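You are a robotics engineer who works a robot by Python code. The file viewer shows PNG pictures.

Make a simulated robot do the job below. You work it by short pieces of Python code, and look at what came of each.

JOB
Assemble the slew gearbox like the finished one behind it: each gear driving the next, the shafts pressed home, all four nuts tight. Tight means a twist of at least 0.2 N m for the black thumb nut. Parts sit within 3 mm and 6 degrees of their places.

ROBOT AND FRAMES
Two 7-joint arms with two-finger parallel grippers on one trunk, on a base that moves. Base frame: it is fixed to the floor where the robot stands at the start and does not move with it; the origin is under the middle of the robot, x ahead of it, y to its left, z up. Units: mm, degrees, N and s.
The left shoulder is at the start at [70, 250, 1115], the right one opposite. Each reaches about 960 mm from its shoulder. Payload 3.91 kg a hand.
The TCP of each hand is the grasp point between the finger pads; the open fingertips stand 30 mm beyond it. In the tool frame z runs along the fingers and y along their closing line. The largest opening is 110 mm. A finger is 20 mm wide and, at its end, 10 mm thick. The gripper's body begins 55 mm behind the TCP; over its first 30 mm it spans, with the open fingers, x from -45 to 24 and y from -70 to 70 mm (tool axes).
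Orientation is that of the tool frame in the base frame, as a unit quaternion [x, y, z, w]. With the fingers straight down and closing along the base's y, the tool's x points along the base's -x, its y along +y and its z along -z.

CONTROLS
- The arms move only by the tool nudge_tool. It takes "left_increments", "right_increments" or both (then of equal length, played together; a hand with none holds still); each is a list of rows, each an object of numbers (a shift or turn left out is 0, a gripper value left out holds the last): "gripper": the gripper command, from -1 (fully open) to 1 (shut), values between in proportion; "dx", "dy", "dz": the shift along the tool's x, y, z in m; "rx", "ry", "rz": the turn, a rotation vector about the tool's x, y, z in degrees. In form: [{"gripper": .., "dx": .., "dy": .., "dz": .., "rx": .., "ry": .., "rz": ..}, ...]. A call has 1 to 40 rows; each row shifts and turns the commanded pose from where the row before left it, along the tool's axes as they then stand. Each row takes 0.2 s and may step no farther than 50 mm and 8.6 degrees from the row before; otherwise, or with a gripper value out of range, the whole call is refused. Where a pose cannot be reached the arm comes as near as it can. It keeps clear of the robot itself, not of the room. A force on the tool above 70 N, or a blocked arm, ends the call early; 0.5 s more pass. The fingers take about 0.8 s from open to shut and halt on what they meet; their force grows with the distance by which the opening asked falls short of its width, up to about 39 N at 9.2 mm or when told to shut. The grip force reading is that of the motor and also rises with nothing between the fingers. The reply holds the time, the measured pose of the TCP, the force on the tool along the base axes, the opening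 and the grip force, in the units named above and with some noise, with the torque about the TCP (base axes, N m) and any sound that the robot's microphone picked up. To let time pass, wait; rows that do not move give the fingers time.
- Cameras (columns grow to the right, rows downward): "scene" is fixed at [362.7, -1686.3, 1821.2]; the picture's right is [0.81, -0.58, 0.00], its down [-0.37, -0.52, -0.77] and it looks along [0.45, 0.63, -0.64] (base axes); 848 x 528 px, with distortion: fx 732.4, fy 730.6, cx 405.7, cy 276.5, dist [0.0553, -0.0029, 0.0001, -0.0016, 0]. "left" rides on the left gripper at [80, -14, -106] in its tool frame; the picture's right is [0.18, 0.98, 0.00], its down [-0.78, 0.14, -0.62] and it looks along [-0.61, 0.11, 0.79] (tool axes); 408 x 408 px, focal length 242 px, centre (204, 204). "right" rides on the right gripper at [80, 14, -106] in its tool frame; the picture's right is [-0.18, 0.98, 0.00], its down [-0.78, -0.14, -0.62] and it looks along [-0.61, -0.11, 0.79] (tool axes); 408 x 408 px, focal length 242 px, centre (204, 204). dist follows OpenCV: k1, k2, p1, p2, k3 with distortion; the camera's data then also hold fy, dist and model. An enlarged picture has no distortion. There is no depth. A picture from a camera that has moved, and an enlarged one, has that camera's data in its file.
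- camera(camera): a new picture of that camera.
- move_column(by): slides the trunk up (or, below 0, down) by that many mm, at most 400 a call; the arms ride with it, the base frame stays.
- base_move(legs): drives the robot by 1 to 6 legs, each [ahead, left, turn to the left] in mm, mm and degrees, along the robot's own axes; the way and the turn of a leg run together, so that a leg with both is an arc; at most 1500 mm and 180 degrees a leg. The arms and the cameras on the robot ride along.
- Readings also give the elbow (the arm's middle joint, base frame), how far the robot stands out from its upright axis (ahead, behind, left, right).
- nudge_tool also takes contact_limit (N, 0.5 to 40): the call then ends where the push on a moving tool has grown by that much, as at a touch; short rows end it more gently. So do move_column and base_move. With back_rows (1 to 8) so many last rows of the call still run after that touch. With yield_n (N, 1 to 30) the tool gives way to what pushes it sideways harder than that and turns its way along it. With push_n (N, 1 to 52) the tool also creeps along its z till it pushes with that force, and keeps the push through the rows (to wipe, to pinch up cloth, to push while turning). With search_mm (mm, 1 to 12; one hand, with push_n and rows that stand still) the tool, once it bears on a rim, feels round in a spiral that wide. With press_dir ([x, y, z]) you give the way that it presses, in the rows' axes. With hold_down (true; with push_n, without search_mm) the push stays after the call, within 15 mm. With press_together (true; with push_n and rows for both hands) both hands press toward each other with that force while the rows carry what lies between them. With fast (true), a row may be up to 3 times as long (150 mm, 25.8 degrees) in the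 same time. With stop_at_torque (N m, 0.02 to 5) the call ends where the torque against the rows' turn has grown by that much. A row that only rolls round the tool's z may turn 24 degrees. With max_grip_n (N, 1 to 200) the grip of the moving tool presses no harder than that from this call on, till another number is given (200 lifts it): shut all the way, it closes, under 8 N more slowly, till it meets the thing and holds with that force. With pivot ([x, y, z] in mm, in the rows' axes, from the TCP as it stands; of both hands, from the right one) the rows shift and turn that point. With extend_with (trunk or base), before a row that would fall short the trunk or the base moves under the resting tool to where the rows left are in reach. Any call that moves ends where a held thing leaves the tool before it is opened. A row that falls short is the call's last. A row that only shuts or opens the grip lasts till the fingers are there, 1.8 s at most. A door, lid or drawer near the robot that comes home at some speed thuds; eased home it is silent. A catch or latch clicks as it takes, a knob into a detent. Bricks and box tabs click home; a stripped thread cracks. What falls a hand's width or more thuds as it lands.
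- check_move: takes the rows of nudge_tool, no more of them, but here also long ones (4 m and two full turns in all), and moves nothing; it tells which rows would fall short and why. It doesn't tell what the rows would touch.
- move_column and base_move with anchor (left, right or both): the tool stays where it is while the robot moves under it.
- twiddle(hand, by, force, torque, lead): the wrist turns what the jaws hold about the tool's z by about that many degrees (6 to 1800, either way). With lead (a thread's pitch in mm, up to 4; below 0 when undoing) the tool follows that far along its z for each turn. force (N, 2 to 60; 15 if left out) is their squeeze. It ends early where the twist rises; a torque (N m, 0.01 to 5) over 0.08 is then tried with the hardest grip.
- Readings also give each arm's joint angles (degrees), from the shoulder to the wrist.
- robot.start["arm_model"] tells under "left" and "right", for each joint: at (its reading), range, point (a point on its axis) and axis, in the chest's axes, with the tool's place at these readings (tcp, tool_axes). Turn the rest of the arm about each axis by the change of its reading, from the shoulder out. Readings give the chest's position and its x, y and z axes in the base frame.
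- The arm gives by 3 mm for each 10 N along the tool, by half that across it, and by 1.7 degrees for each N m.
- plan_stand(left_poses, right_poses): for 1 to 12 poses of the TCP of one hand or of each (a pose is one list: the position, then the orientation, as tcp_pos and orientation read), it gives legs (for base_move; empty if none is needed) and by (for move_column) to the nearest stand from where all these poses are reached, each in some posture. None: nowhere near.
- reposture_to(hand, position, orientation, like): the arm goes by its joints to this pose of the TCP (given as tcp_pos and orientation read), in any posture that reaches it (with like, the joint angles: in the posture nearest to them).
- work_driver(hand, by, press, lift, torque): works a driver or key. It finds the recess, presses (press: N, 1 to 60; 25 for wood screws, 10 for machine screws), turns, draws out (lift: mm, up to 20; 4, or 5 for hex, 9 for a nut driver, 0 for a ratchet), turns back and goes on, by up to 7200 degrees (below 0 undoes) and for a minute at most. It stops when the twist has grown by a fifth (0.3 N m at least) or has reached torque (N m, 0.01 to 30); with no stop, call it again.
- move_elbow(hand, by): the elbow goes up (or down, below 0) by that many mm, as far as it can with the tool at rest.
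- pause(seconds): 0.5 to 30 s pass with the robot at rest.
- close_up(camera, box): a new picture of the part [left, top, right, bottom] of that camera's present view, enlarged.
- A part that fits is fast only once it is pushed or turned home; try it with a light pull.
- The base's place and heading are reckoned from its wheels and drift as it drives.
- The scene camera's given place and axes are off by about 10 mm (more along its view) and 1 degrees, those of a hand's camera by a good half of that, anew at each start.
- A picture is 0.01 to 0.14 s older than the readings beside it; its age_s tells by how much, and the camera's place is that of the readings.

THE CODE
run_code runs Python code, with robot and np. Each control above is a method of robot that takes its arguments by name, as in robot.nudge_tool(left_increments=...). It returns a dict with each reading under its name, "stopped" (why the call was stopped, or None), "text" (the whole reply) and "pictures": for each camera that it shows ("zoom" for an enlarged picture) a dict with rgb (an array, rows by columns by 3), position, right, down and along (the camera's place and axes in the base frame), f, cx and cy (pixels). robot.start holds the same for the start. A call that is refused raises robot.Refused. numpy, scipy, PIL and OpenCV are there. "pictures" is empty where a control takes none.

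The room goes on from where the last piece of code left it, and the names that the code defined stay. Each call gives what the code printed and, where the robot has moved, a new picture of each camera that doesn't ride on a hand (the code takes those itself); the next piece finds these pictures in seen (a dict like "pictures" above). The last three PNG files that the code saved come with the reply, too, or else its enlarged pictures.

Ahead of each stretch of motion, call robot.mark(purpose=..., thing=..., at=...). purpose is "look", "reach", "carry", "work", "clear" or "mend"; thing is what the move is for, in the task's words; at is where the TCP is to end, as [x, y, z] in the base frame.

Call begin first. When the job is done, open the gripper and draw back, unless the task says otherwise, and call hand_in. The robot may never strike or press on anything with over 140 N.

Request:
begin()

```text
The code runs in /workdir/runs/start0.
t: 0.0
left_tcp_pos: [418.7, -66.9, 1140.6]
left_orientation: [0.0, 1.0, 0.001, -0.001]
left_force: [0.0, 0.8, 0.0]
left_torque: [0.0, 0.01, -0.02]
left_finger_gap: 110.1
left_gripper_force: 0.0
left_joint angles: [102.7, 7.2, -69.2, 102.2, -72.2, 108.5, -79.8]
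left_elbow: [459.7, 281.5, 1209.8]
right_tcp_pos: [206.7, -661.2, 1090.7]
right_orientation: [0.0, 1.0, 0.001, -0.001]
right_force: [0.7, -0.5, -0.3]
right_torque: [-0.01, -0.02, -0.01]
right_finger_gap: 109.9
right_gripper_force: 0.1
right_joint angles: [113.2, 13.3, 74.0, 112.4, -114.6, -90.4, -128.9]
right_elbow: [422.2, -358.5, 1271.4]
trunk travel left (down, up): [-550.0, 390.0]
robot x, y, heading: [-1.3, -2.9, -0.1]
stands out: [532.0, 290.0, 349.0, 732.0]
chest position: [4.1, -2.2, 1114.6]
chest axes: [[1.0, 0.0, -0.0036], [0.0, 1.0, 0.0015], [0.0036, -0.0015, 1.0]]
at 0 s; pictures: scene
```

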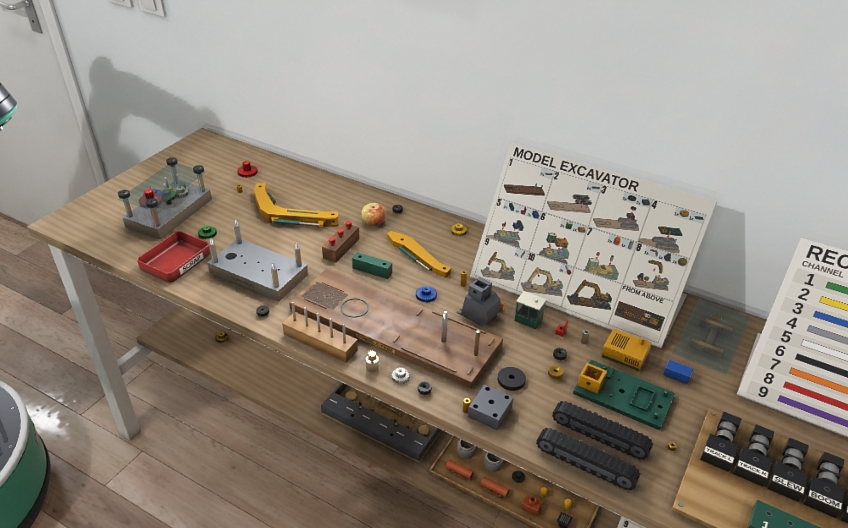

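```python
import numpy as np, json
from PIL import Image
print({k:(v if k!='pictures' else None) for k,v in robot.start.items()})
p=robot.start['pictures']['scene']
print({k:v for k,v in p.items() if k!='rgb'})
def save(pic,name,scale=1):
    im=Image.fromarray(np.asarray(pic['rgb']).astype(np.uint8))
    if scale!=1: im=im.resize((int(im.width*scale),int(im.height*scale)),Image.LANCZOS)
    im.save(name)
r=robot.close_up(camera='scene',box=[100,140,240,250]); z1=r['pictures']['zoom']; save(z1,'z1.png')
r=robot.close_up(camera='scene',box=[185,200,325,330]); z2=r['pictures']['zoom']; save(z2,'z2.png')
r=robot.close_up(camera='scene',box=[270,270,450,410]); z3=r['pictures']['zoom']; save(z3,'z3.png')
print({k:v for k,v in z1.items() if k!='rgb'}, z1['rgb'].shape)
```

```text
{'stopped': None, 'text': 't: 0.0\nleft_tcp_pos: [418.7, -66.9, 1140.6]\nleft_orientation: [0.0, 1.0, 0.001, -0.001]\nleft_force: [0.0, 0.8, 0.0]\nleft_torque: [0.0, 0.01, -0.02]\nleft_finger_gap: 110.1\nleft_gripper_force: 0.0\nleft_joint angles: [102.7, 7.2, -69.2, 102.2, -72.2, 108.5, -79.8]\nleft_elbow: [459.7, 281.5, 1209.8]\nright_tcp_pos: [206.7, -661.2, 1090.7]\nright_orientation: [0.0, 1.0, 0.001, -0.001]\nright_force: [0.7, -0.5, -0.3]\nright_torque: [-0.01, -0.02, -0.01]\nright_finger_gap: 109.9\nright_gripper_force: 0.1\nright_joint angles: [113.2, 13.3, 74.0, 112.4, -114.6, -90.4, -128.9]\nright_elbow: [422.2, -358.5, 1271.4]\ntrunk travel left (down, up): [-550.0, 390.0]\nrobot x, y, heading: [-1.3, -2.9, -0.1]\nstands out: [532.0, 290.0, 349.0, 732.0]\nchest position: [4.1, -2.2, 1114.6]\nchest axes: [[1.0, 0.0, -0.0036], [0.0, 1.0, 0.0015], [0.0036, -0.0015, 1.0]]', 't': 0.0, 'left_tcp_pos': [418.7, -66.9, 1140.6], 'left_orientation': [0.0, 1.0, 0.001, -0.001], 'left_force': [0.0, 0.8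, 0.0], 'left_torque': [0.0, 0.01, -0.02], 'left_finger_gap': 110.1, 'left_gripper_force': 0.0, 'left_joint angles': [102.7, 7.2, -69.2, 102.2, -72.2, 108.5, -79.8], 'left_elbow': [459.7, 281.5, 1209.8], 'right_tcp_pos': [206.7, -661.2, 1090.7], 'right_orientation': [0.0, 1.0, 0.001, -0.001], 'right_force': [0.7, -0.5, -0.3], 'right_torque': [-0.01, -0.02, -0.01], 'right_finger_gap': 109.9, 'right_gripper_force': 0.1, 'right_joint angles': [113.2, 13.3, 74.0, 112.4, -114.6, -90.4, -128.9], 'right_elbow': [422.2, -358.5, 1271.4], 'trunk travel left (down, up)': [-550.0, 390.0], 'robot x, y, heading': [-1.3, -2.9, -0.1], 'stands out': [532.0, 290.0, 349.0, 732.0], 'chest position': [4.1, -2.2, 1114.6], 'chest axes': [[1.0, 0.0, -0.0036], [0.0, 1.0, 0.0015], [0.0036, -0.0015, 1.0]], 'pictures': None, 'arm_model': {'left': {'at': [102.67, 7.24, -69.2, 102.24, -72.25, 108.53, -79.78], 'range': [[-66.0, 170.0], [-23.0, 147.0], [-147.0, 147.0], [2.0, 144.0], [-164.0, 164.0], [-115.0, 115.0], [-172.0, 172.0]], 'point': [[66.0, 176.1, 0.3], [66.0, 251.7, 0.2], [182.1, 266.9, 26.7], [453.6, 283.7, 96.0], [452.5, 171.9, 139.6], [409.7, -62.8, 219.7], [410.0, -62.9, 164.7]], 'axis': [[0.0, -1.0, 0.0015], [-0.2228, 0.0015, 0.9749], [-0.9671, -0.1263, -0.2208], [0.2519, -0.3537, -0.9008], [0.1702, 0.9325, -0.3185], [0.9841, -0.1774, 0.0064], [-0.0062, 0.002, 1.0]], 'slides': [False, False, False, False, False, False, False], 'tcp': [410.8, -63.1, 29.7], 'tool_axes': [[-1.0, 0.0, -0.0062], [0.0001, 1.0, -0.002], [0.0062, -0.002, -1.0]]}, 'right': {'at': [113.24, 13.26, 74.05, 112.39, -114.58, -90.45, -128.93], 'range': [[-66.0, 170.0], [-23.0, 147.0], [-147.0, 147.0], [2.0, 144.0], [-164.0, 164.0], [-115.0, 115.0], [-172.0, 172.0]], 'point': [[66.0, -172.7, 0.8], [66.0, -248.3, 1.0], [173.2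, -275.7, 47.5], [417.0, -358.5, 159.3], [356.7, -461.9, 168.4], [198.6, -657.7, 169.8], [199.0, -657.8, 114.8]], 'axis': [[0.0, -1.0, 0.0015], [0.3978, -0.0014, -0.9175], [0.893, -0.2288, 0.3876], [0.3247, -0.2689, -0.9068], [-0.6284, -0.7779, 0.0057], [-0.7779, 0.6283, -0.0062], [0.0062, -0.0022, -1.0]], 'slides': [False, False, False, False, False, False, False], 'tcp': [199.8, -658.1, -20.2], 'tool_axes': [[-1.0, -0.0001, -0.0062], [-0.0001, 1.0, -0.0022], [0.0062, -0.0022, -1.0]]}}}
{'position': array([  362.7, -1686.3,  1821.2]), 'right': array([ 0.8137, -0.5813,  0.    ]), 'down': array([-0.3714, -0.5198, -0.7693]), 'along': array([ 0.4472,  0.626 , -0.6389]), 'f': 732.4, 'cx': 405.7, 'cy': 276.5, 'fy': 730.6, 'dist': array([ 0.0553, -0.0029,  0.0001, -0.0016,  0.    ]), 'model': 'radial', 'age_s': 0.12}
{'position': array([  362.7, -1686.3,  1821.2]), 'right': array([ 0.8137, -0.5813,  0.    ]), 'down': array([-0.3714, -0.5198, -0.7693]), 'along': array([ 0.4472,  0.626 , -0.6389]), 'f': 3514.0, 'cx': 1544.2, 'cy': 652.8, 'age_s': 0.12} (527, 848, 3)
at 0 s; pictures: z1.png, z2.png, z3.png
```

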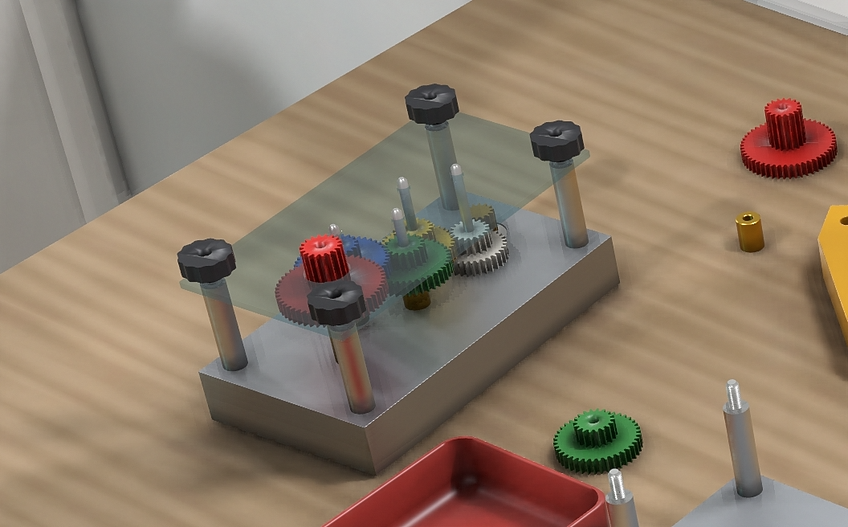

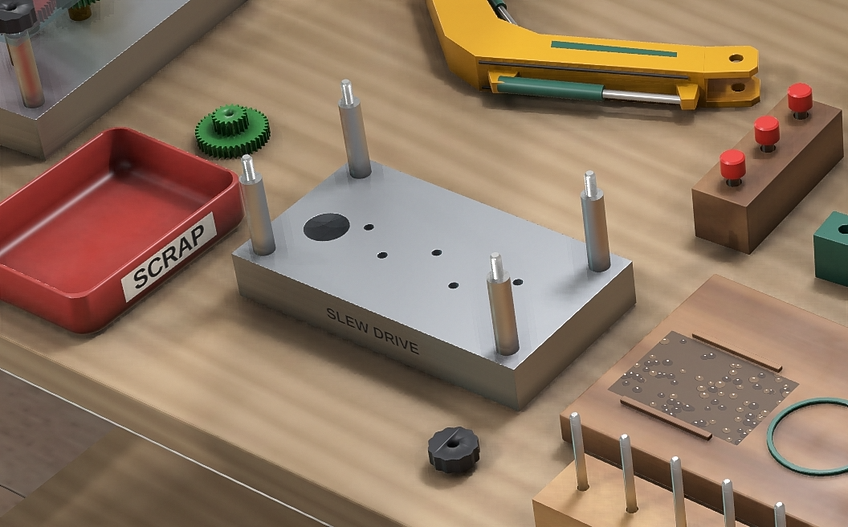

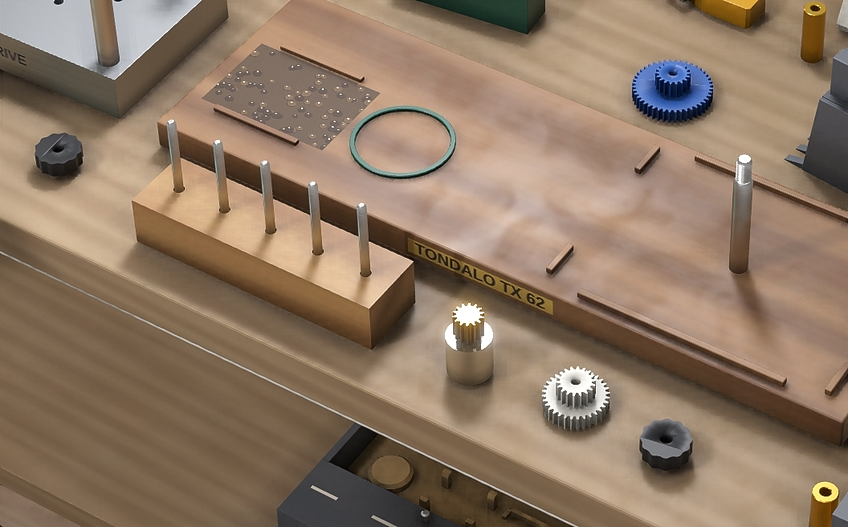

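```python
r=robot.close_up(camera='scene',box=[130,165,200,225]); z1=r['pictures']['zoom']; save(z1,'z1.png',1.5)
r=robot.close_up(camera='scene',box=[220,140,480,300]); z2=r['pictures']['zoom']; save(z2,'z2.png',1.5)
r=robot.close_up(camera='scene',box=[440,270,700,470]); z3=r['pictures']['zoom']; save(z3,'z3.png',1.5)
```

```text
at 0 s; pictures: z1.png, z2.png, z3.png
```

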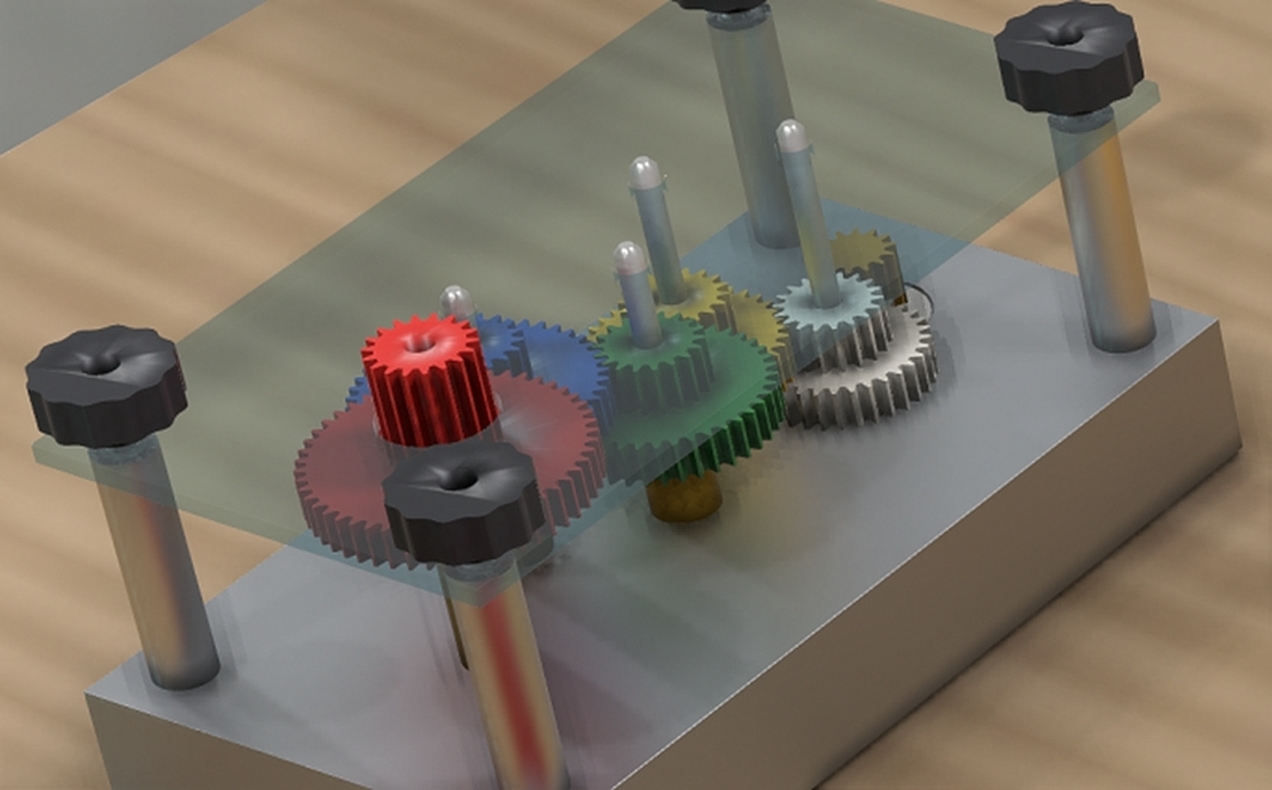

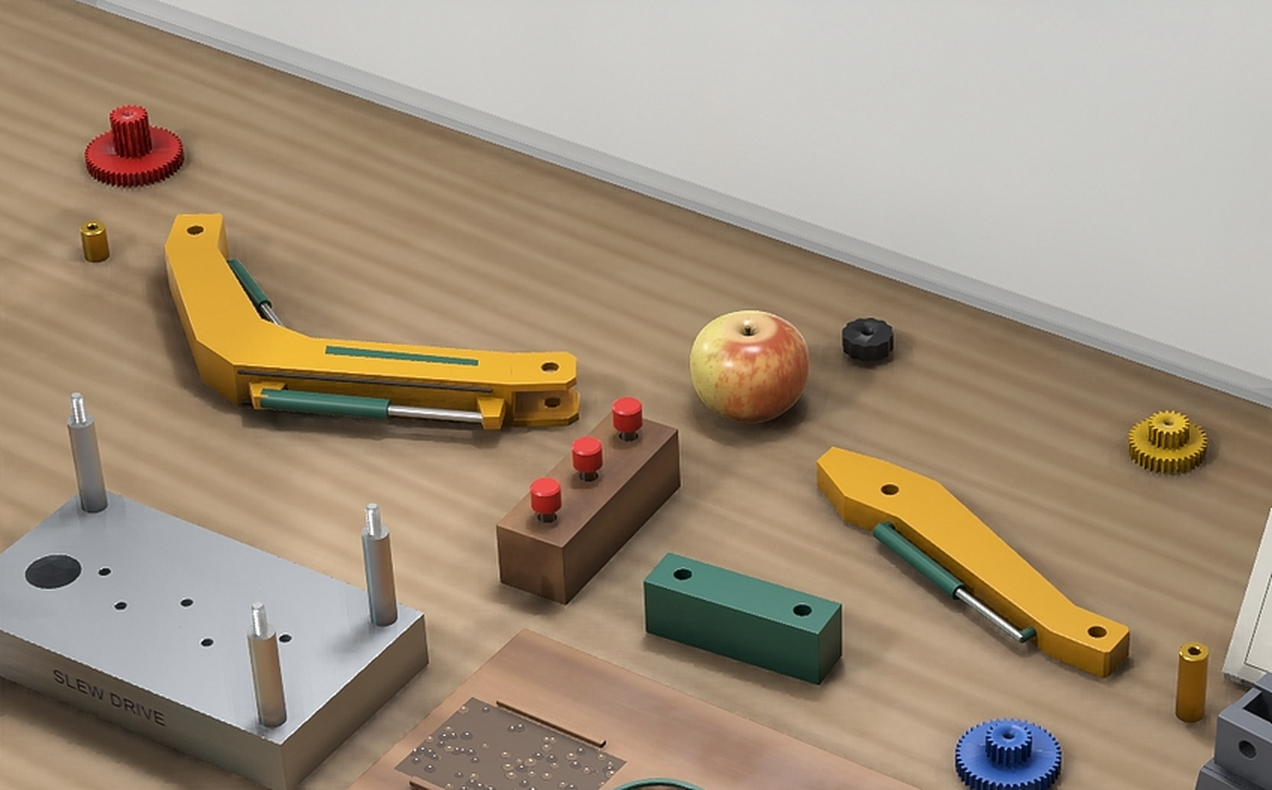

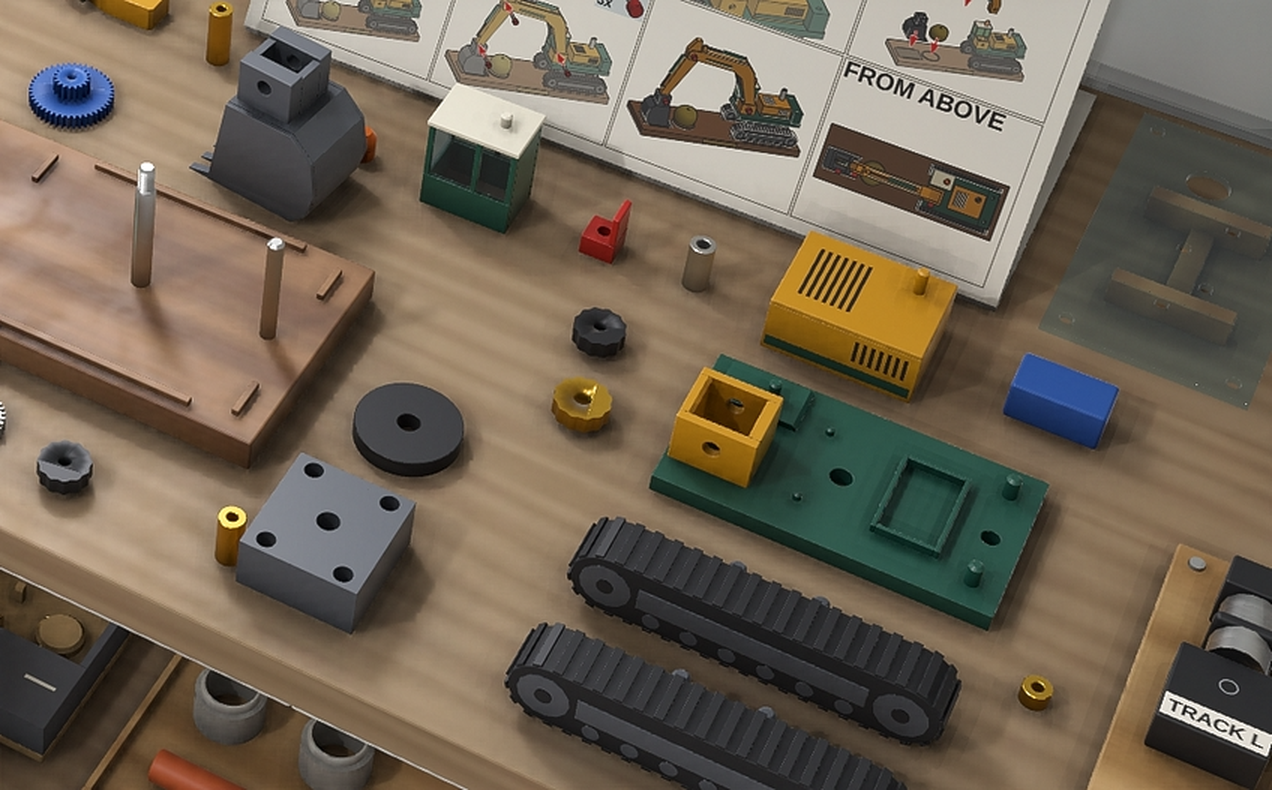

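```python
r=robot.close_up(camera='scene',box=[650,285,770,385]); z1=r['pictures']['zoom']; save(z1,'z1.png',1.5)
r=robot.close_up(camera='scene',box=[130,290,450,490]); z2=r['pictures']['zoom']; save(z2,'z2.png',1.5)
r=robot.close_up(camera='scene',box=[420,300,848,528]); z3=r['pictures']['zoom']; save(z3,'z3.png',1.5)
```

```text
at 0 s; pictures: z1.png, z2.png, z3.png
```

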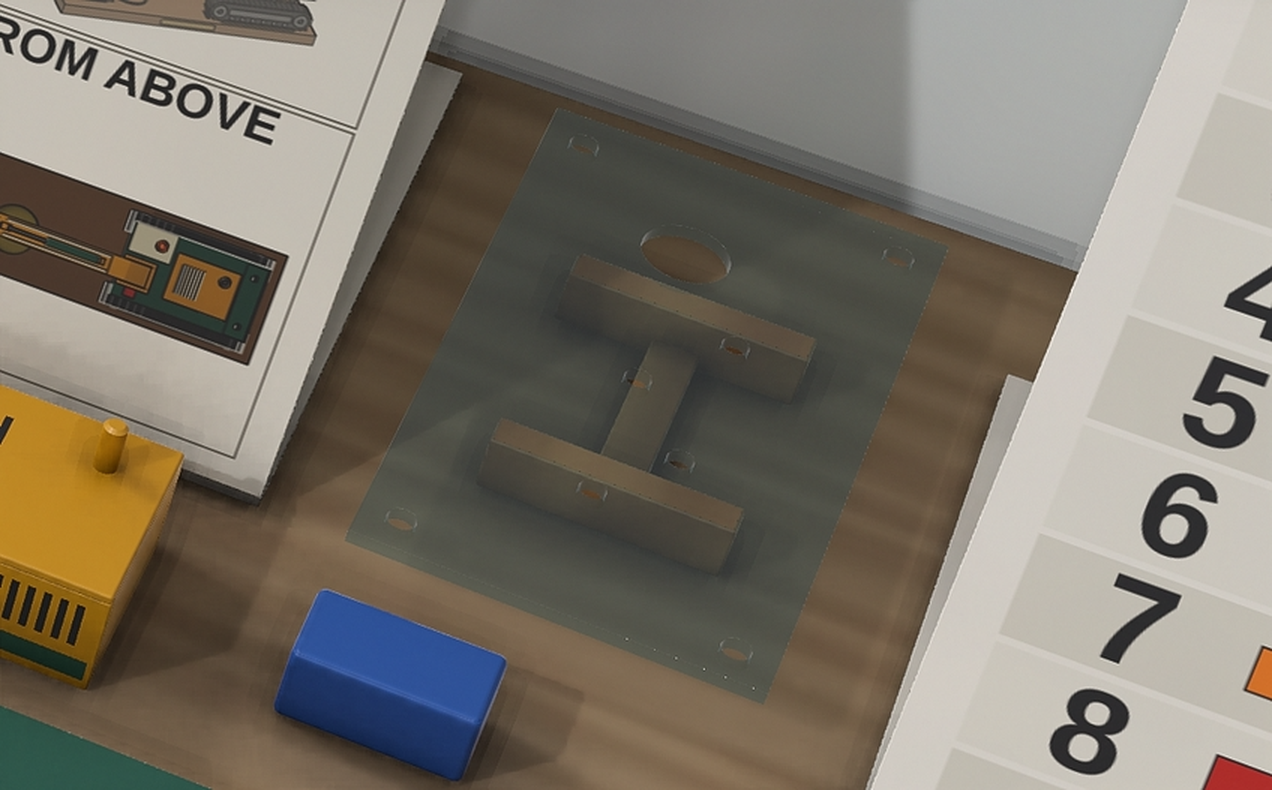

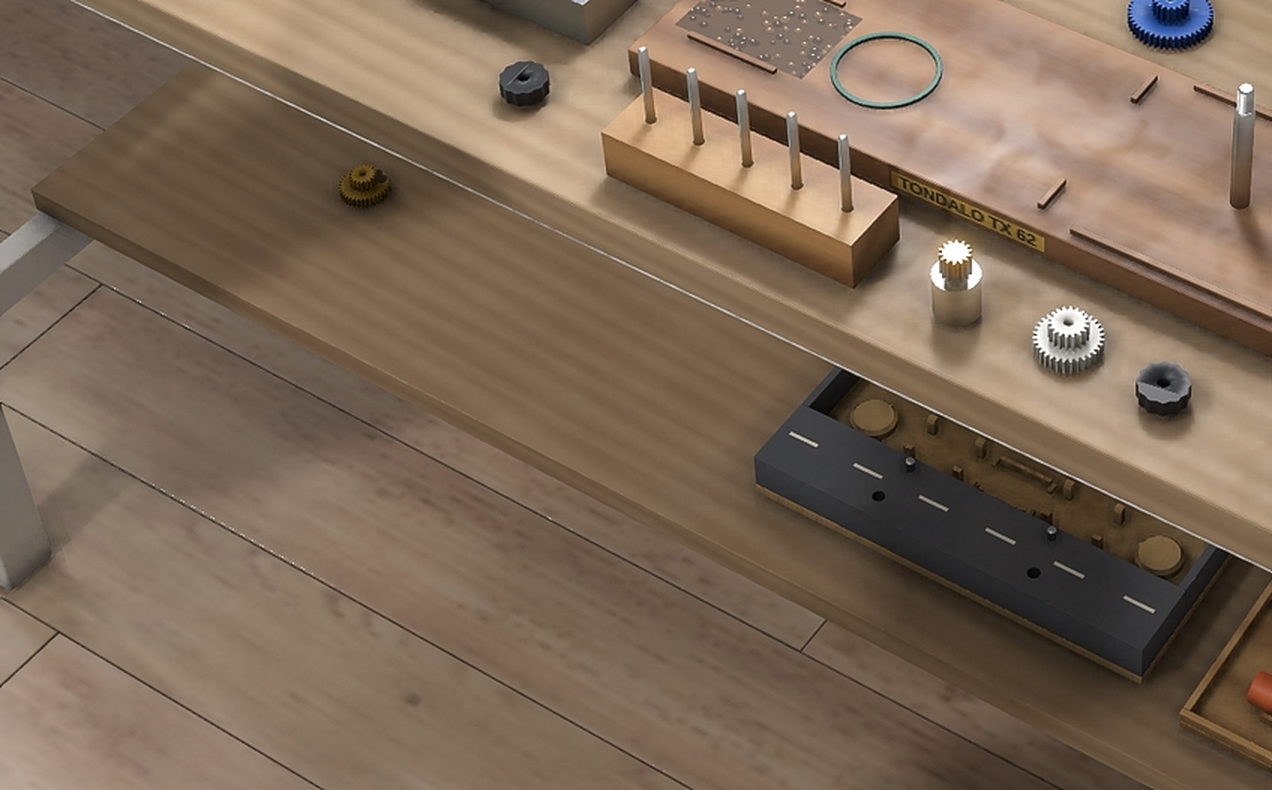

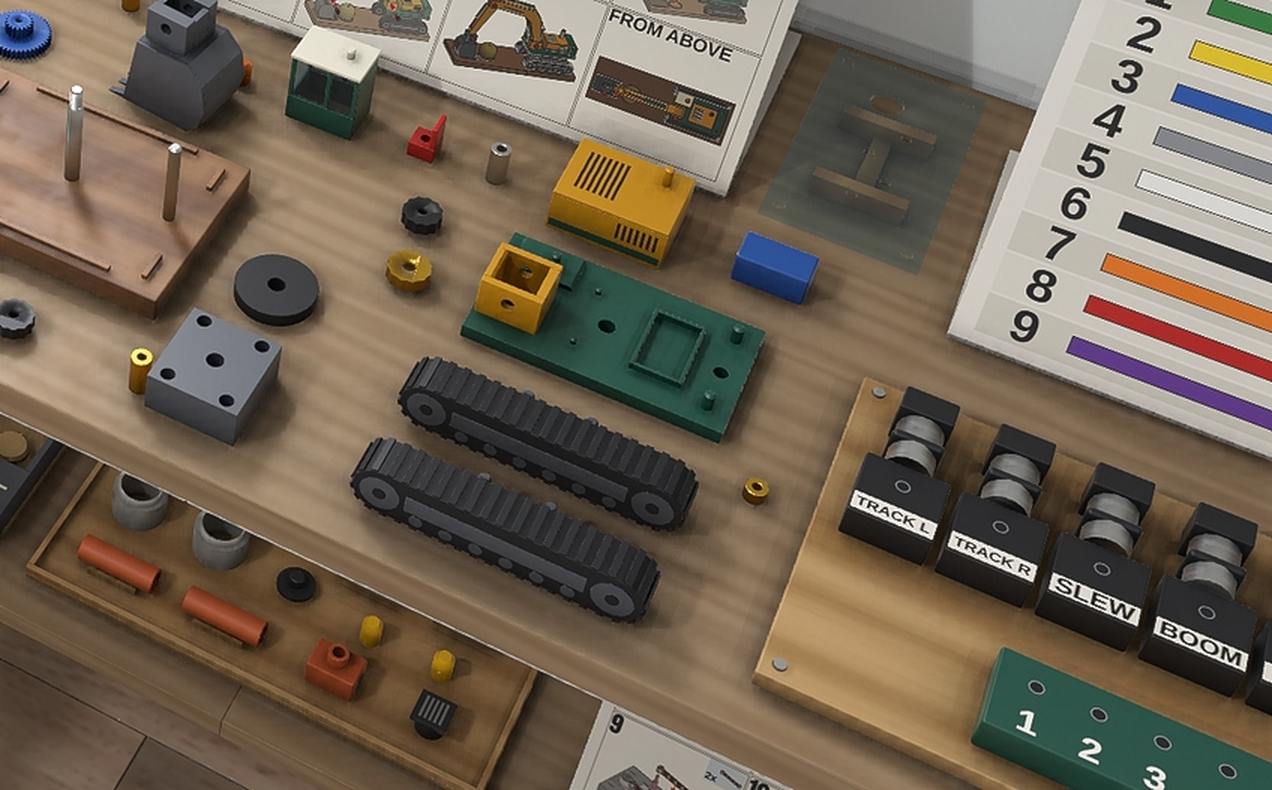

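```python
import cv2
from PIL import ImageDraw
def zoom(cam,cx,cy,half):
    r=robot.close_up(camera=cam,box=[int(cx-half),int(cy-half),int(cx+half),int(cy+half)])
    return r['pictures']['zoom']
def crop_center(z,size=400):
    a=np.asarray(z['rgb']); h,w=a.shape[:2]; s=min(h,w)
    a=a[(h-s)//2:(h+s)//2,(w-s)//2:(w+s)//2]
    return cv2.resize(a,(size,size),interpolation=cv2.INTER_CUBIC)
items={'yel_shelf':(222,337),'yel':(459,230),'red':(247,170),'green':(207,232),'blue':(426,294),'white':(401,375),'motor':(372,361),'sp_a':(239,188),'sp_b':(463,278),'sp_c':(466,405),'sp_d':(672,446),'steel':(585,337)}
tiles=[]
for k,(u,v) in items.items():
    z=zoom('scene',u,v,18); 
    t=crop_center(z,380).copy(); cv2.putText(t,k,(5,20),cv2.FONT_HERSHEY_SIMPLEX,0.7,(255,255,255),2); tiles.append(t)
print(z['rgb'].shape,z['f'])
M=np.vstack([np.hstack(tiles[i*4:(i+1)*4]) for i in range(3)])
Image.fromarray(M).save('m.png')
```

```text
(527, 848, 3) 10690.1
at 0 s; pictures: m.png
```

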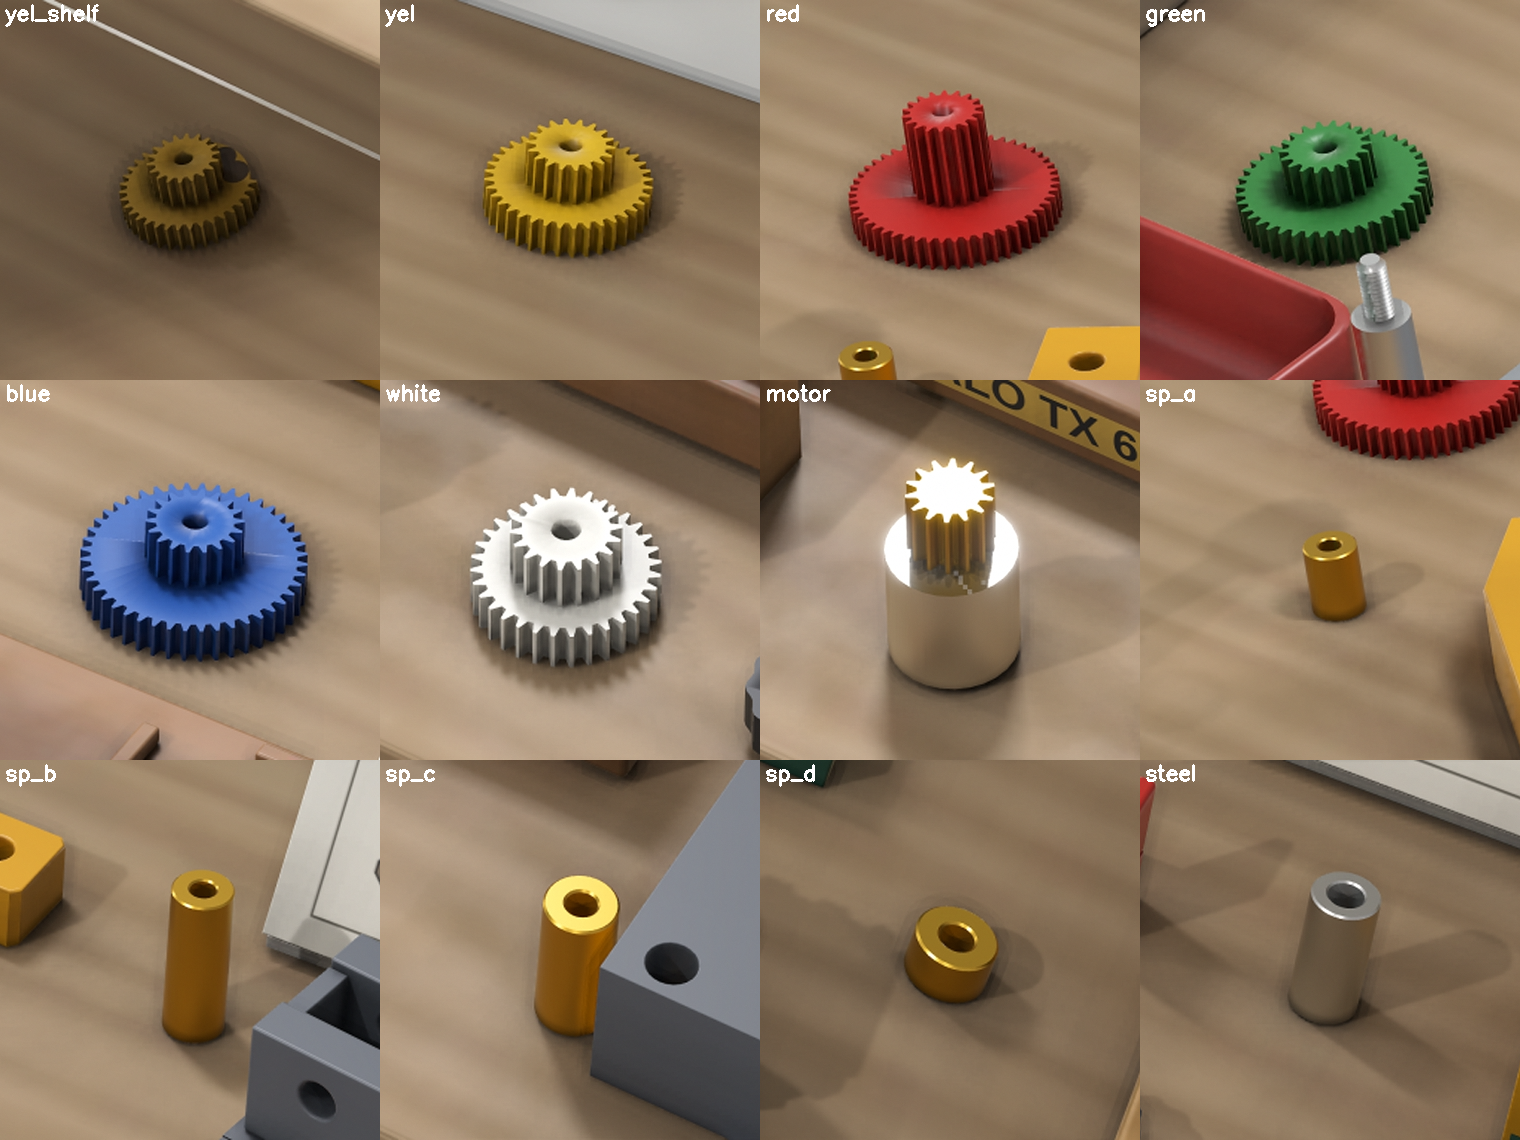

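```python
L0=robot.camera(camera='left')['pictures']['left']; R0=robot.camera(camera='right')['pictures']['right']
save(L0,'l.png',2); save(R0,'r.png',2)
for p in (L0,R0): print({k:v for k,v in p.items() if k!='rgb'})
S0=robot.camera(camera='scene')['pictures']['scene']; save(S0,'s.png',2)
```

```text
{'position': array([ 338.2,  -80.3, 1246.7]), 'right': array([-0.1774,  0.9841,  0.002 ]), 'down': array([0.777 , 0.1387, 0.614 ]), 'along': array([ 0.604 ,  0.1104, -0.7893]), 'f': 241.9, 'cx': 204.0, 'cy': 204.0, 'age_s': 0.094}
{'position': array([ 128.2, -647.5, 1196.1]), 'right': array([0.178 , 0.984 , 0.0014]), 'down': array([ 0.776 , -0.1412,  0.6147]), 'along': array([ 0.6051, -0.1084, -0.7887]), 'f': 241.9, 'cx': 204.0, 'cy': 204.0, 'age_s': 0.094}
at 0 s; pictures: l.png, r.png, s.png
```

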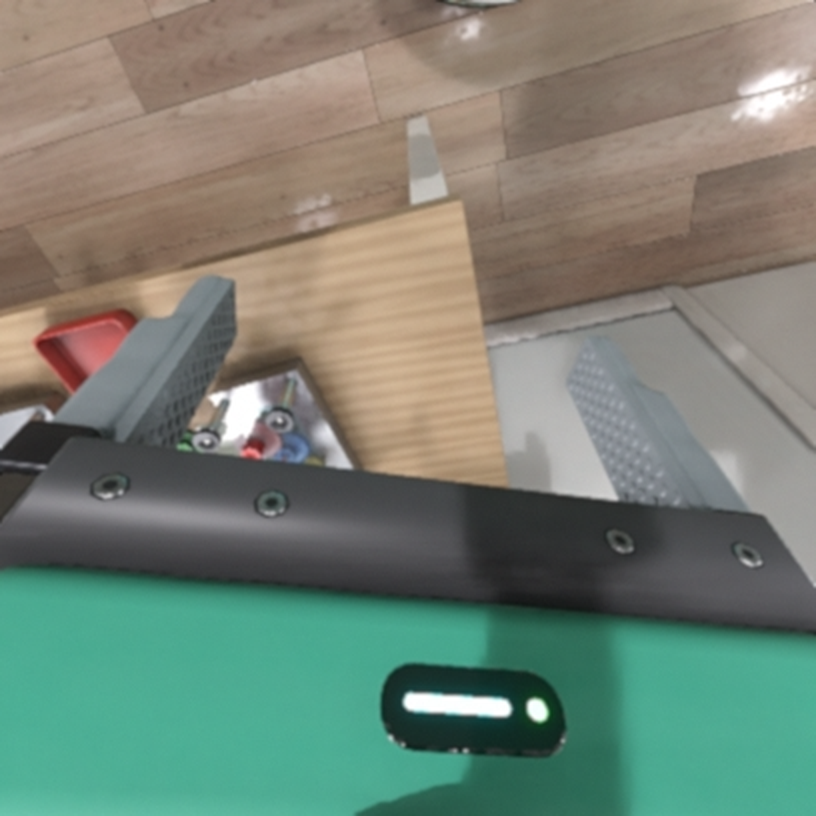

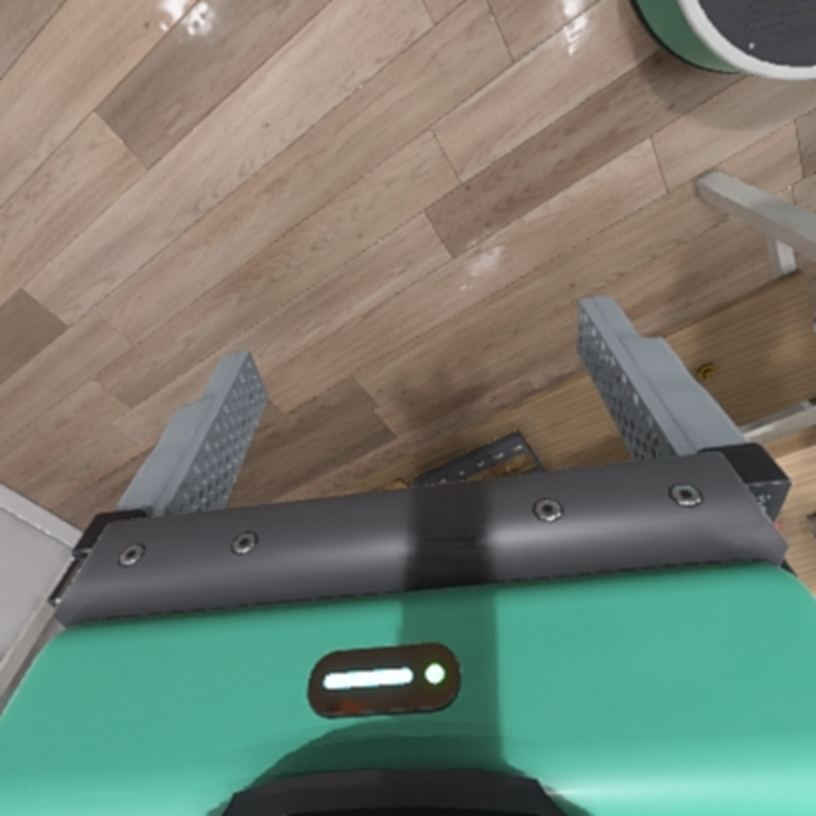

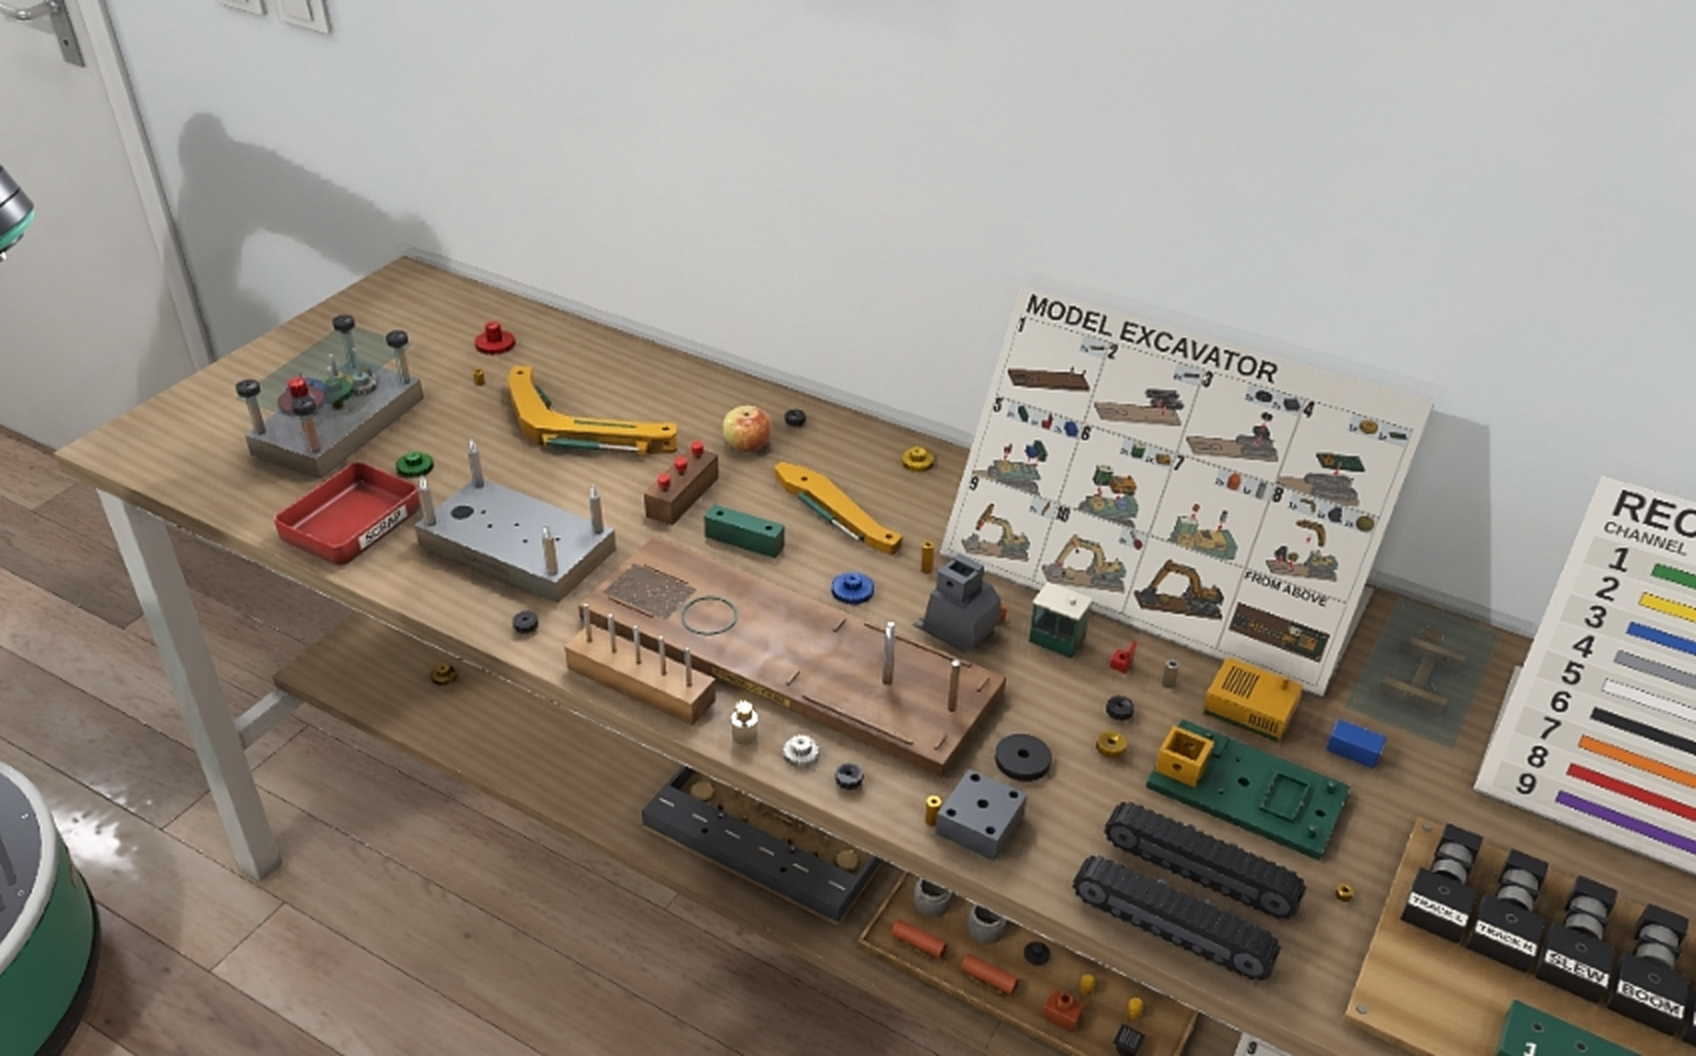

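```python
def ray(p,u,v):
    f=p['f']; fy=p.get('fy',f)
    if 'dist' in p and p['dist'] is not None:
        K=np.array([[f,0,p['cx']],[0,fy,p['cy']],[0,0,1.]])
        x,y=cv2.undistortPoints(np.array([[[u,v]]],float),K,np.array(p['dist'],float))[0,0]
    else: x,y=(u-p['cx'])/f,(v-p['cy'])/fy
    d=np.array(p['along'])+x*np.array(p['right'])+y*np.array(p['down'])
    return np.array(p['position'],float),d/np.linalg.norm(d)
def onz(p,u,v,z):
    o,d=ray(p,u,v); return o+d*(z-o[2])/d[2]
def tri(*rays):
    A=np.zeros((3,3));b=np.zeros(3)
    for o,d in rays:
        M=np.eye(3)-np.outer(d,d);A+=M;b+=M@o
    X=np.linalg.solve(A,b)
    return X,[round(float(np.linalg.norm(np.cross(X-o,d))),2) for o,d in rays]
def proj(p,X):
    X=np.asarray(X,float); d=X-np.array(p['position'])
    z=d@np.array(p['along']); x=d@np.array(p['right'])/z; y=d@np.array(p['down'])/z
    if 'dist' in p and p['dist'] is not None:
        k1,k2,p1,p2,k3=p['dist']; r2=x*x+y*y; s=1+k1*r2+k2*r2*r2+k3*r2**3
        x,y=x*s+2*p1*x*y+p2*(r2+2*x*x), y*s+p1*(r2+2*y*y)+2*p2*x*y
    return np.stack([p['cx']+p['f']*x,p['cy']+p.get('fy',p['f'])*y],-1)
np.set_printoptions(precision=2,suppress=True,linewidth=160)
print('corner',tri(ray(L0,230.5,100),ray(S0,29,227.5)))
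print('model nut1',tri(ray(L0,140,210),ray(S0,123.5,192.5)))
print('model nut2',tri(ray(L0,103,220),ray(S0,152,202.5)))
print('shelf gear',tri(ray(R0,353,186),ray(S0,222,336)))
print('leg foot',tri(ray(L0,209,59),ray(S0,132,437)), tri(ray(R0,353,93),ray(S0,132,437)))
z=robot.close_up(camera='left',box=[70,160,190,250])['pictures']['zoom']; save(z,'z1.png',2); ZL=z
print(z['rgb'].shape)
```

```text
corner (array([458.45,  -9.49, 784.97]), [10.17, 10.17])
model nut1 (array([ 662.12, -148.67,  881.69]), [6.29, 6.29])
model nut2 (array([ 701.17, -222.57,  880.83]), [5.09, 5.09])
shelf gear (array([ 827.24, -107.24,  305.51]), [2.82, 2.82])
leg foot (array([499.41, -27.66, -18.09]), [14.04, 14.04]) (array([521.75, -22.64,  -9.18]), [11.83, 11.83])
(408, 408, 3)
at 0 s; pictures: z1.png
```

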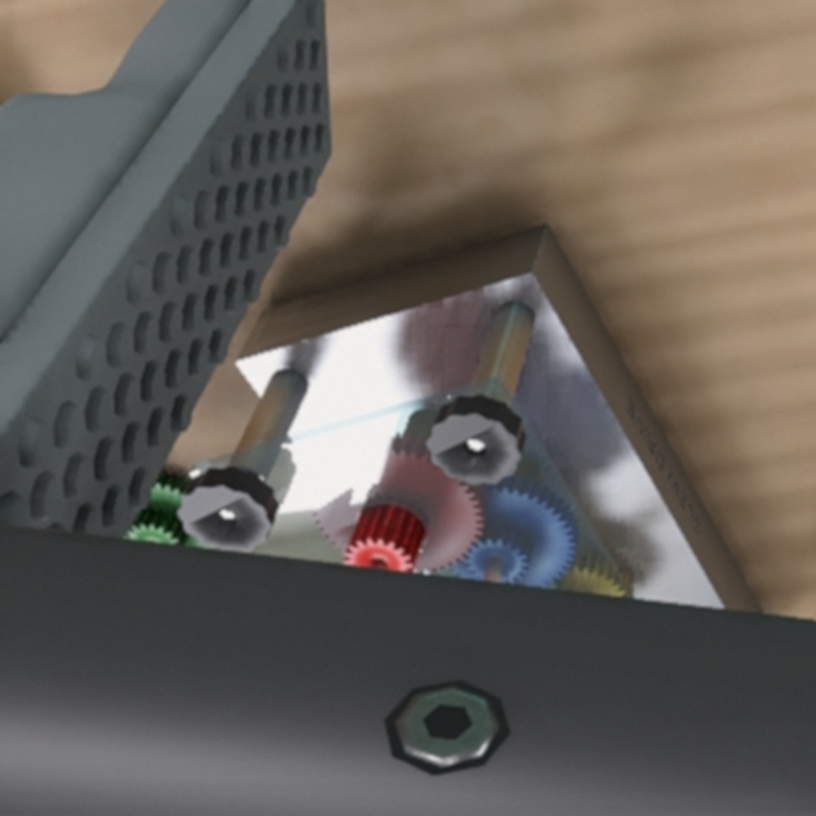

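```python
ZT=785
pts={'corner_fl':(29,227.5,0),'corner_bl':(203,128,0),'front_edge1':(300,368,0),'front_edge2':(600,521,0),'back_edge':(470,220,0),'back2':(760,314,0),
'red':(247,172,5),'green':(207,233,5),'blue':(426,295,5),'white':(400.5,377,5),'yel':(459,231,5),'motor':(372,366,0),
'sp_a':(239.5,190.5,0),'sp_b':(463,285,0),'sp_c':(466,410,0),'sp_d':(672,447,0),
'n1':(263,310,10),'n2':(424.5,386,10),'n3':(397.5,207,10),'n4':(560,352,10),
'sh1':(294,319,30),'sh5':(344,342,30),'cover':(711,335,20),
'h_c1':(208,265,25),'h_c2':(236,241,25),'h_c3':(307,266,25),'h_c4':(277,291,25),'motorhole':(231,256,25),
'm1':(123,219,25),'m2':(160,230,25),'m3':(211,189,25),'scrap':(173,258,10),'apple':(373,213,30),'board_tl':(512,143,200)}
for k,(u,v,h) in pts.items(): print(k,onz(S0,u,v,ZT+h))
# orthophoto
def ortho(p,x0,x1,y0,y1,z,res):
    xs=np.arange(x1,x0,-res); ys=np.arange(y1,y0,-res)
    X,Y=np.meshgrid(xs,ys,indexing='ij'); P=np.stack([X,Y,np.full_like(X,z)],-1)
    uv=proj(p,P).astype(np.float32)
    return cv2.remap(np.asarray(p['rgb']),uv[...,0],uv[...,1],cv2.INTER_CUBIC)
O=ortho(S0,300,1500,-1600,100,ZT,1.0)
for x in range(300,1500,100): cv2.line(O,(0,1500-x),(30,1500-x),(255,255,0),1); cv2.putText(O,str(x),(30,1500-x),0,0.5,(255,255,0),1)
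for y in range(-1600,100,100): cv2.line(O,(100-y,0),(100-y,30),(255,255,0),1); cv2.putText(O,str(y),(100-y,45),0,0.5,(255,255,0),1)
Image.fromarray(O).save('o.png')
```

```text
corner_fl [468.53  -4.62 785.  ]
corner_bl [1002.69  221.62  785.  ]
front_edge1 [ 762.67 -777.39  785.  ]
front_edge2 [  986.48 -1337.88   785.  ]
back_edge [1341.49 -586.22  785.  ]
back2 [ 1612.9  -1195.19   785.  ]
red [995.11 -78.37 790.  ]
green [ 796.61 -272.18  790.  ]
blue [1083.73 -751.67  790.  ]
white [ 903.39 -912.59  790.  ]
yel [1286.65 -611.37  790.  ]
motor [ 877.77 -853.57  785.  ]
sp_a [ 942.35 -141.19  785.  ]
sp_b [1172.89 -767.46  785.  ]
sp_c [  956.32 -1043.45   785.  ]
sp_d [ 1193.33 -1310.65   785.  ]
n1 [ 777.06 -597.58  795.  ]
n2 [ 924.07 -960.58  795.  ]
n3 [1221.41 -449.4   795.  ]
n4 [ 1191.43 -1043.06   795.  ]
sh1 [ 806.97 -679.04  815.  ]
sh5 [ 853.85 -793.03  815.  ]
cover [ 1457.78 -1186.49   805.  ]
h_c1 [ 741.03 -411.52  810.  ]
h_c2 [ 828.97 -366.46  810.  ]
h_c3 [ 915.21 -540.12  810.  ]
h_c4 [ 822.17 -576.99  810.  ]
motorhole [ 795.62 -411.07  810.  ]
m1 [ 651.34 -134.09  810.  ]
m2 [ 705.04 -226.21  810.  ]
m3 [ 873.44 -131.34  810.  ]
scrap [ 693.68 -323.94  795.  ]
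apple [1142.16 -460.25  815.  ]
board_tl [1423.77 -618.92  985.  ]
at 0 s; pictures: o.png
```

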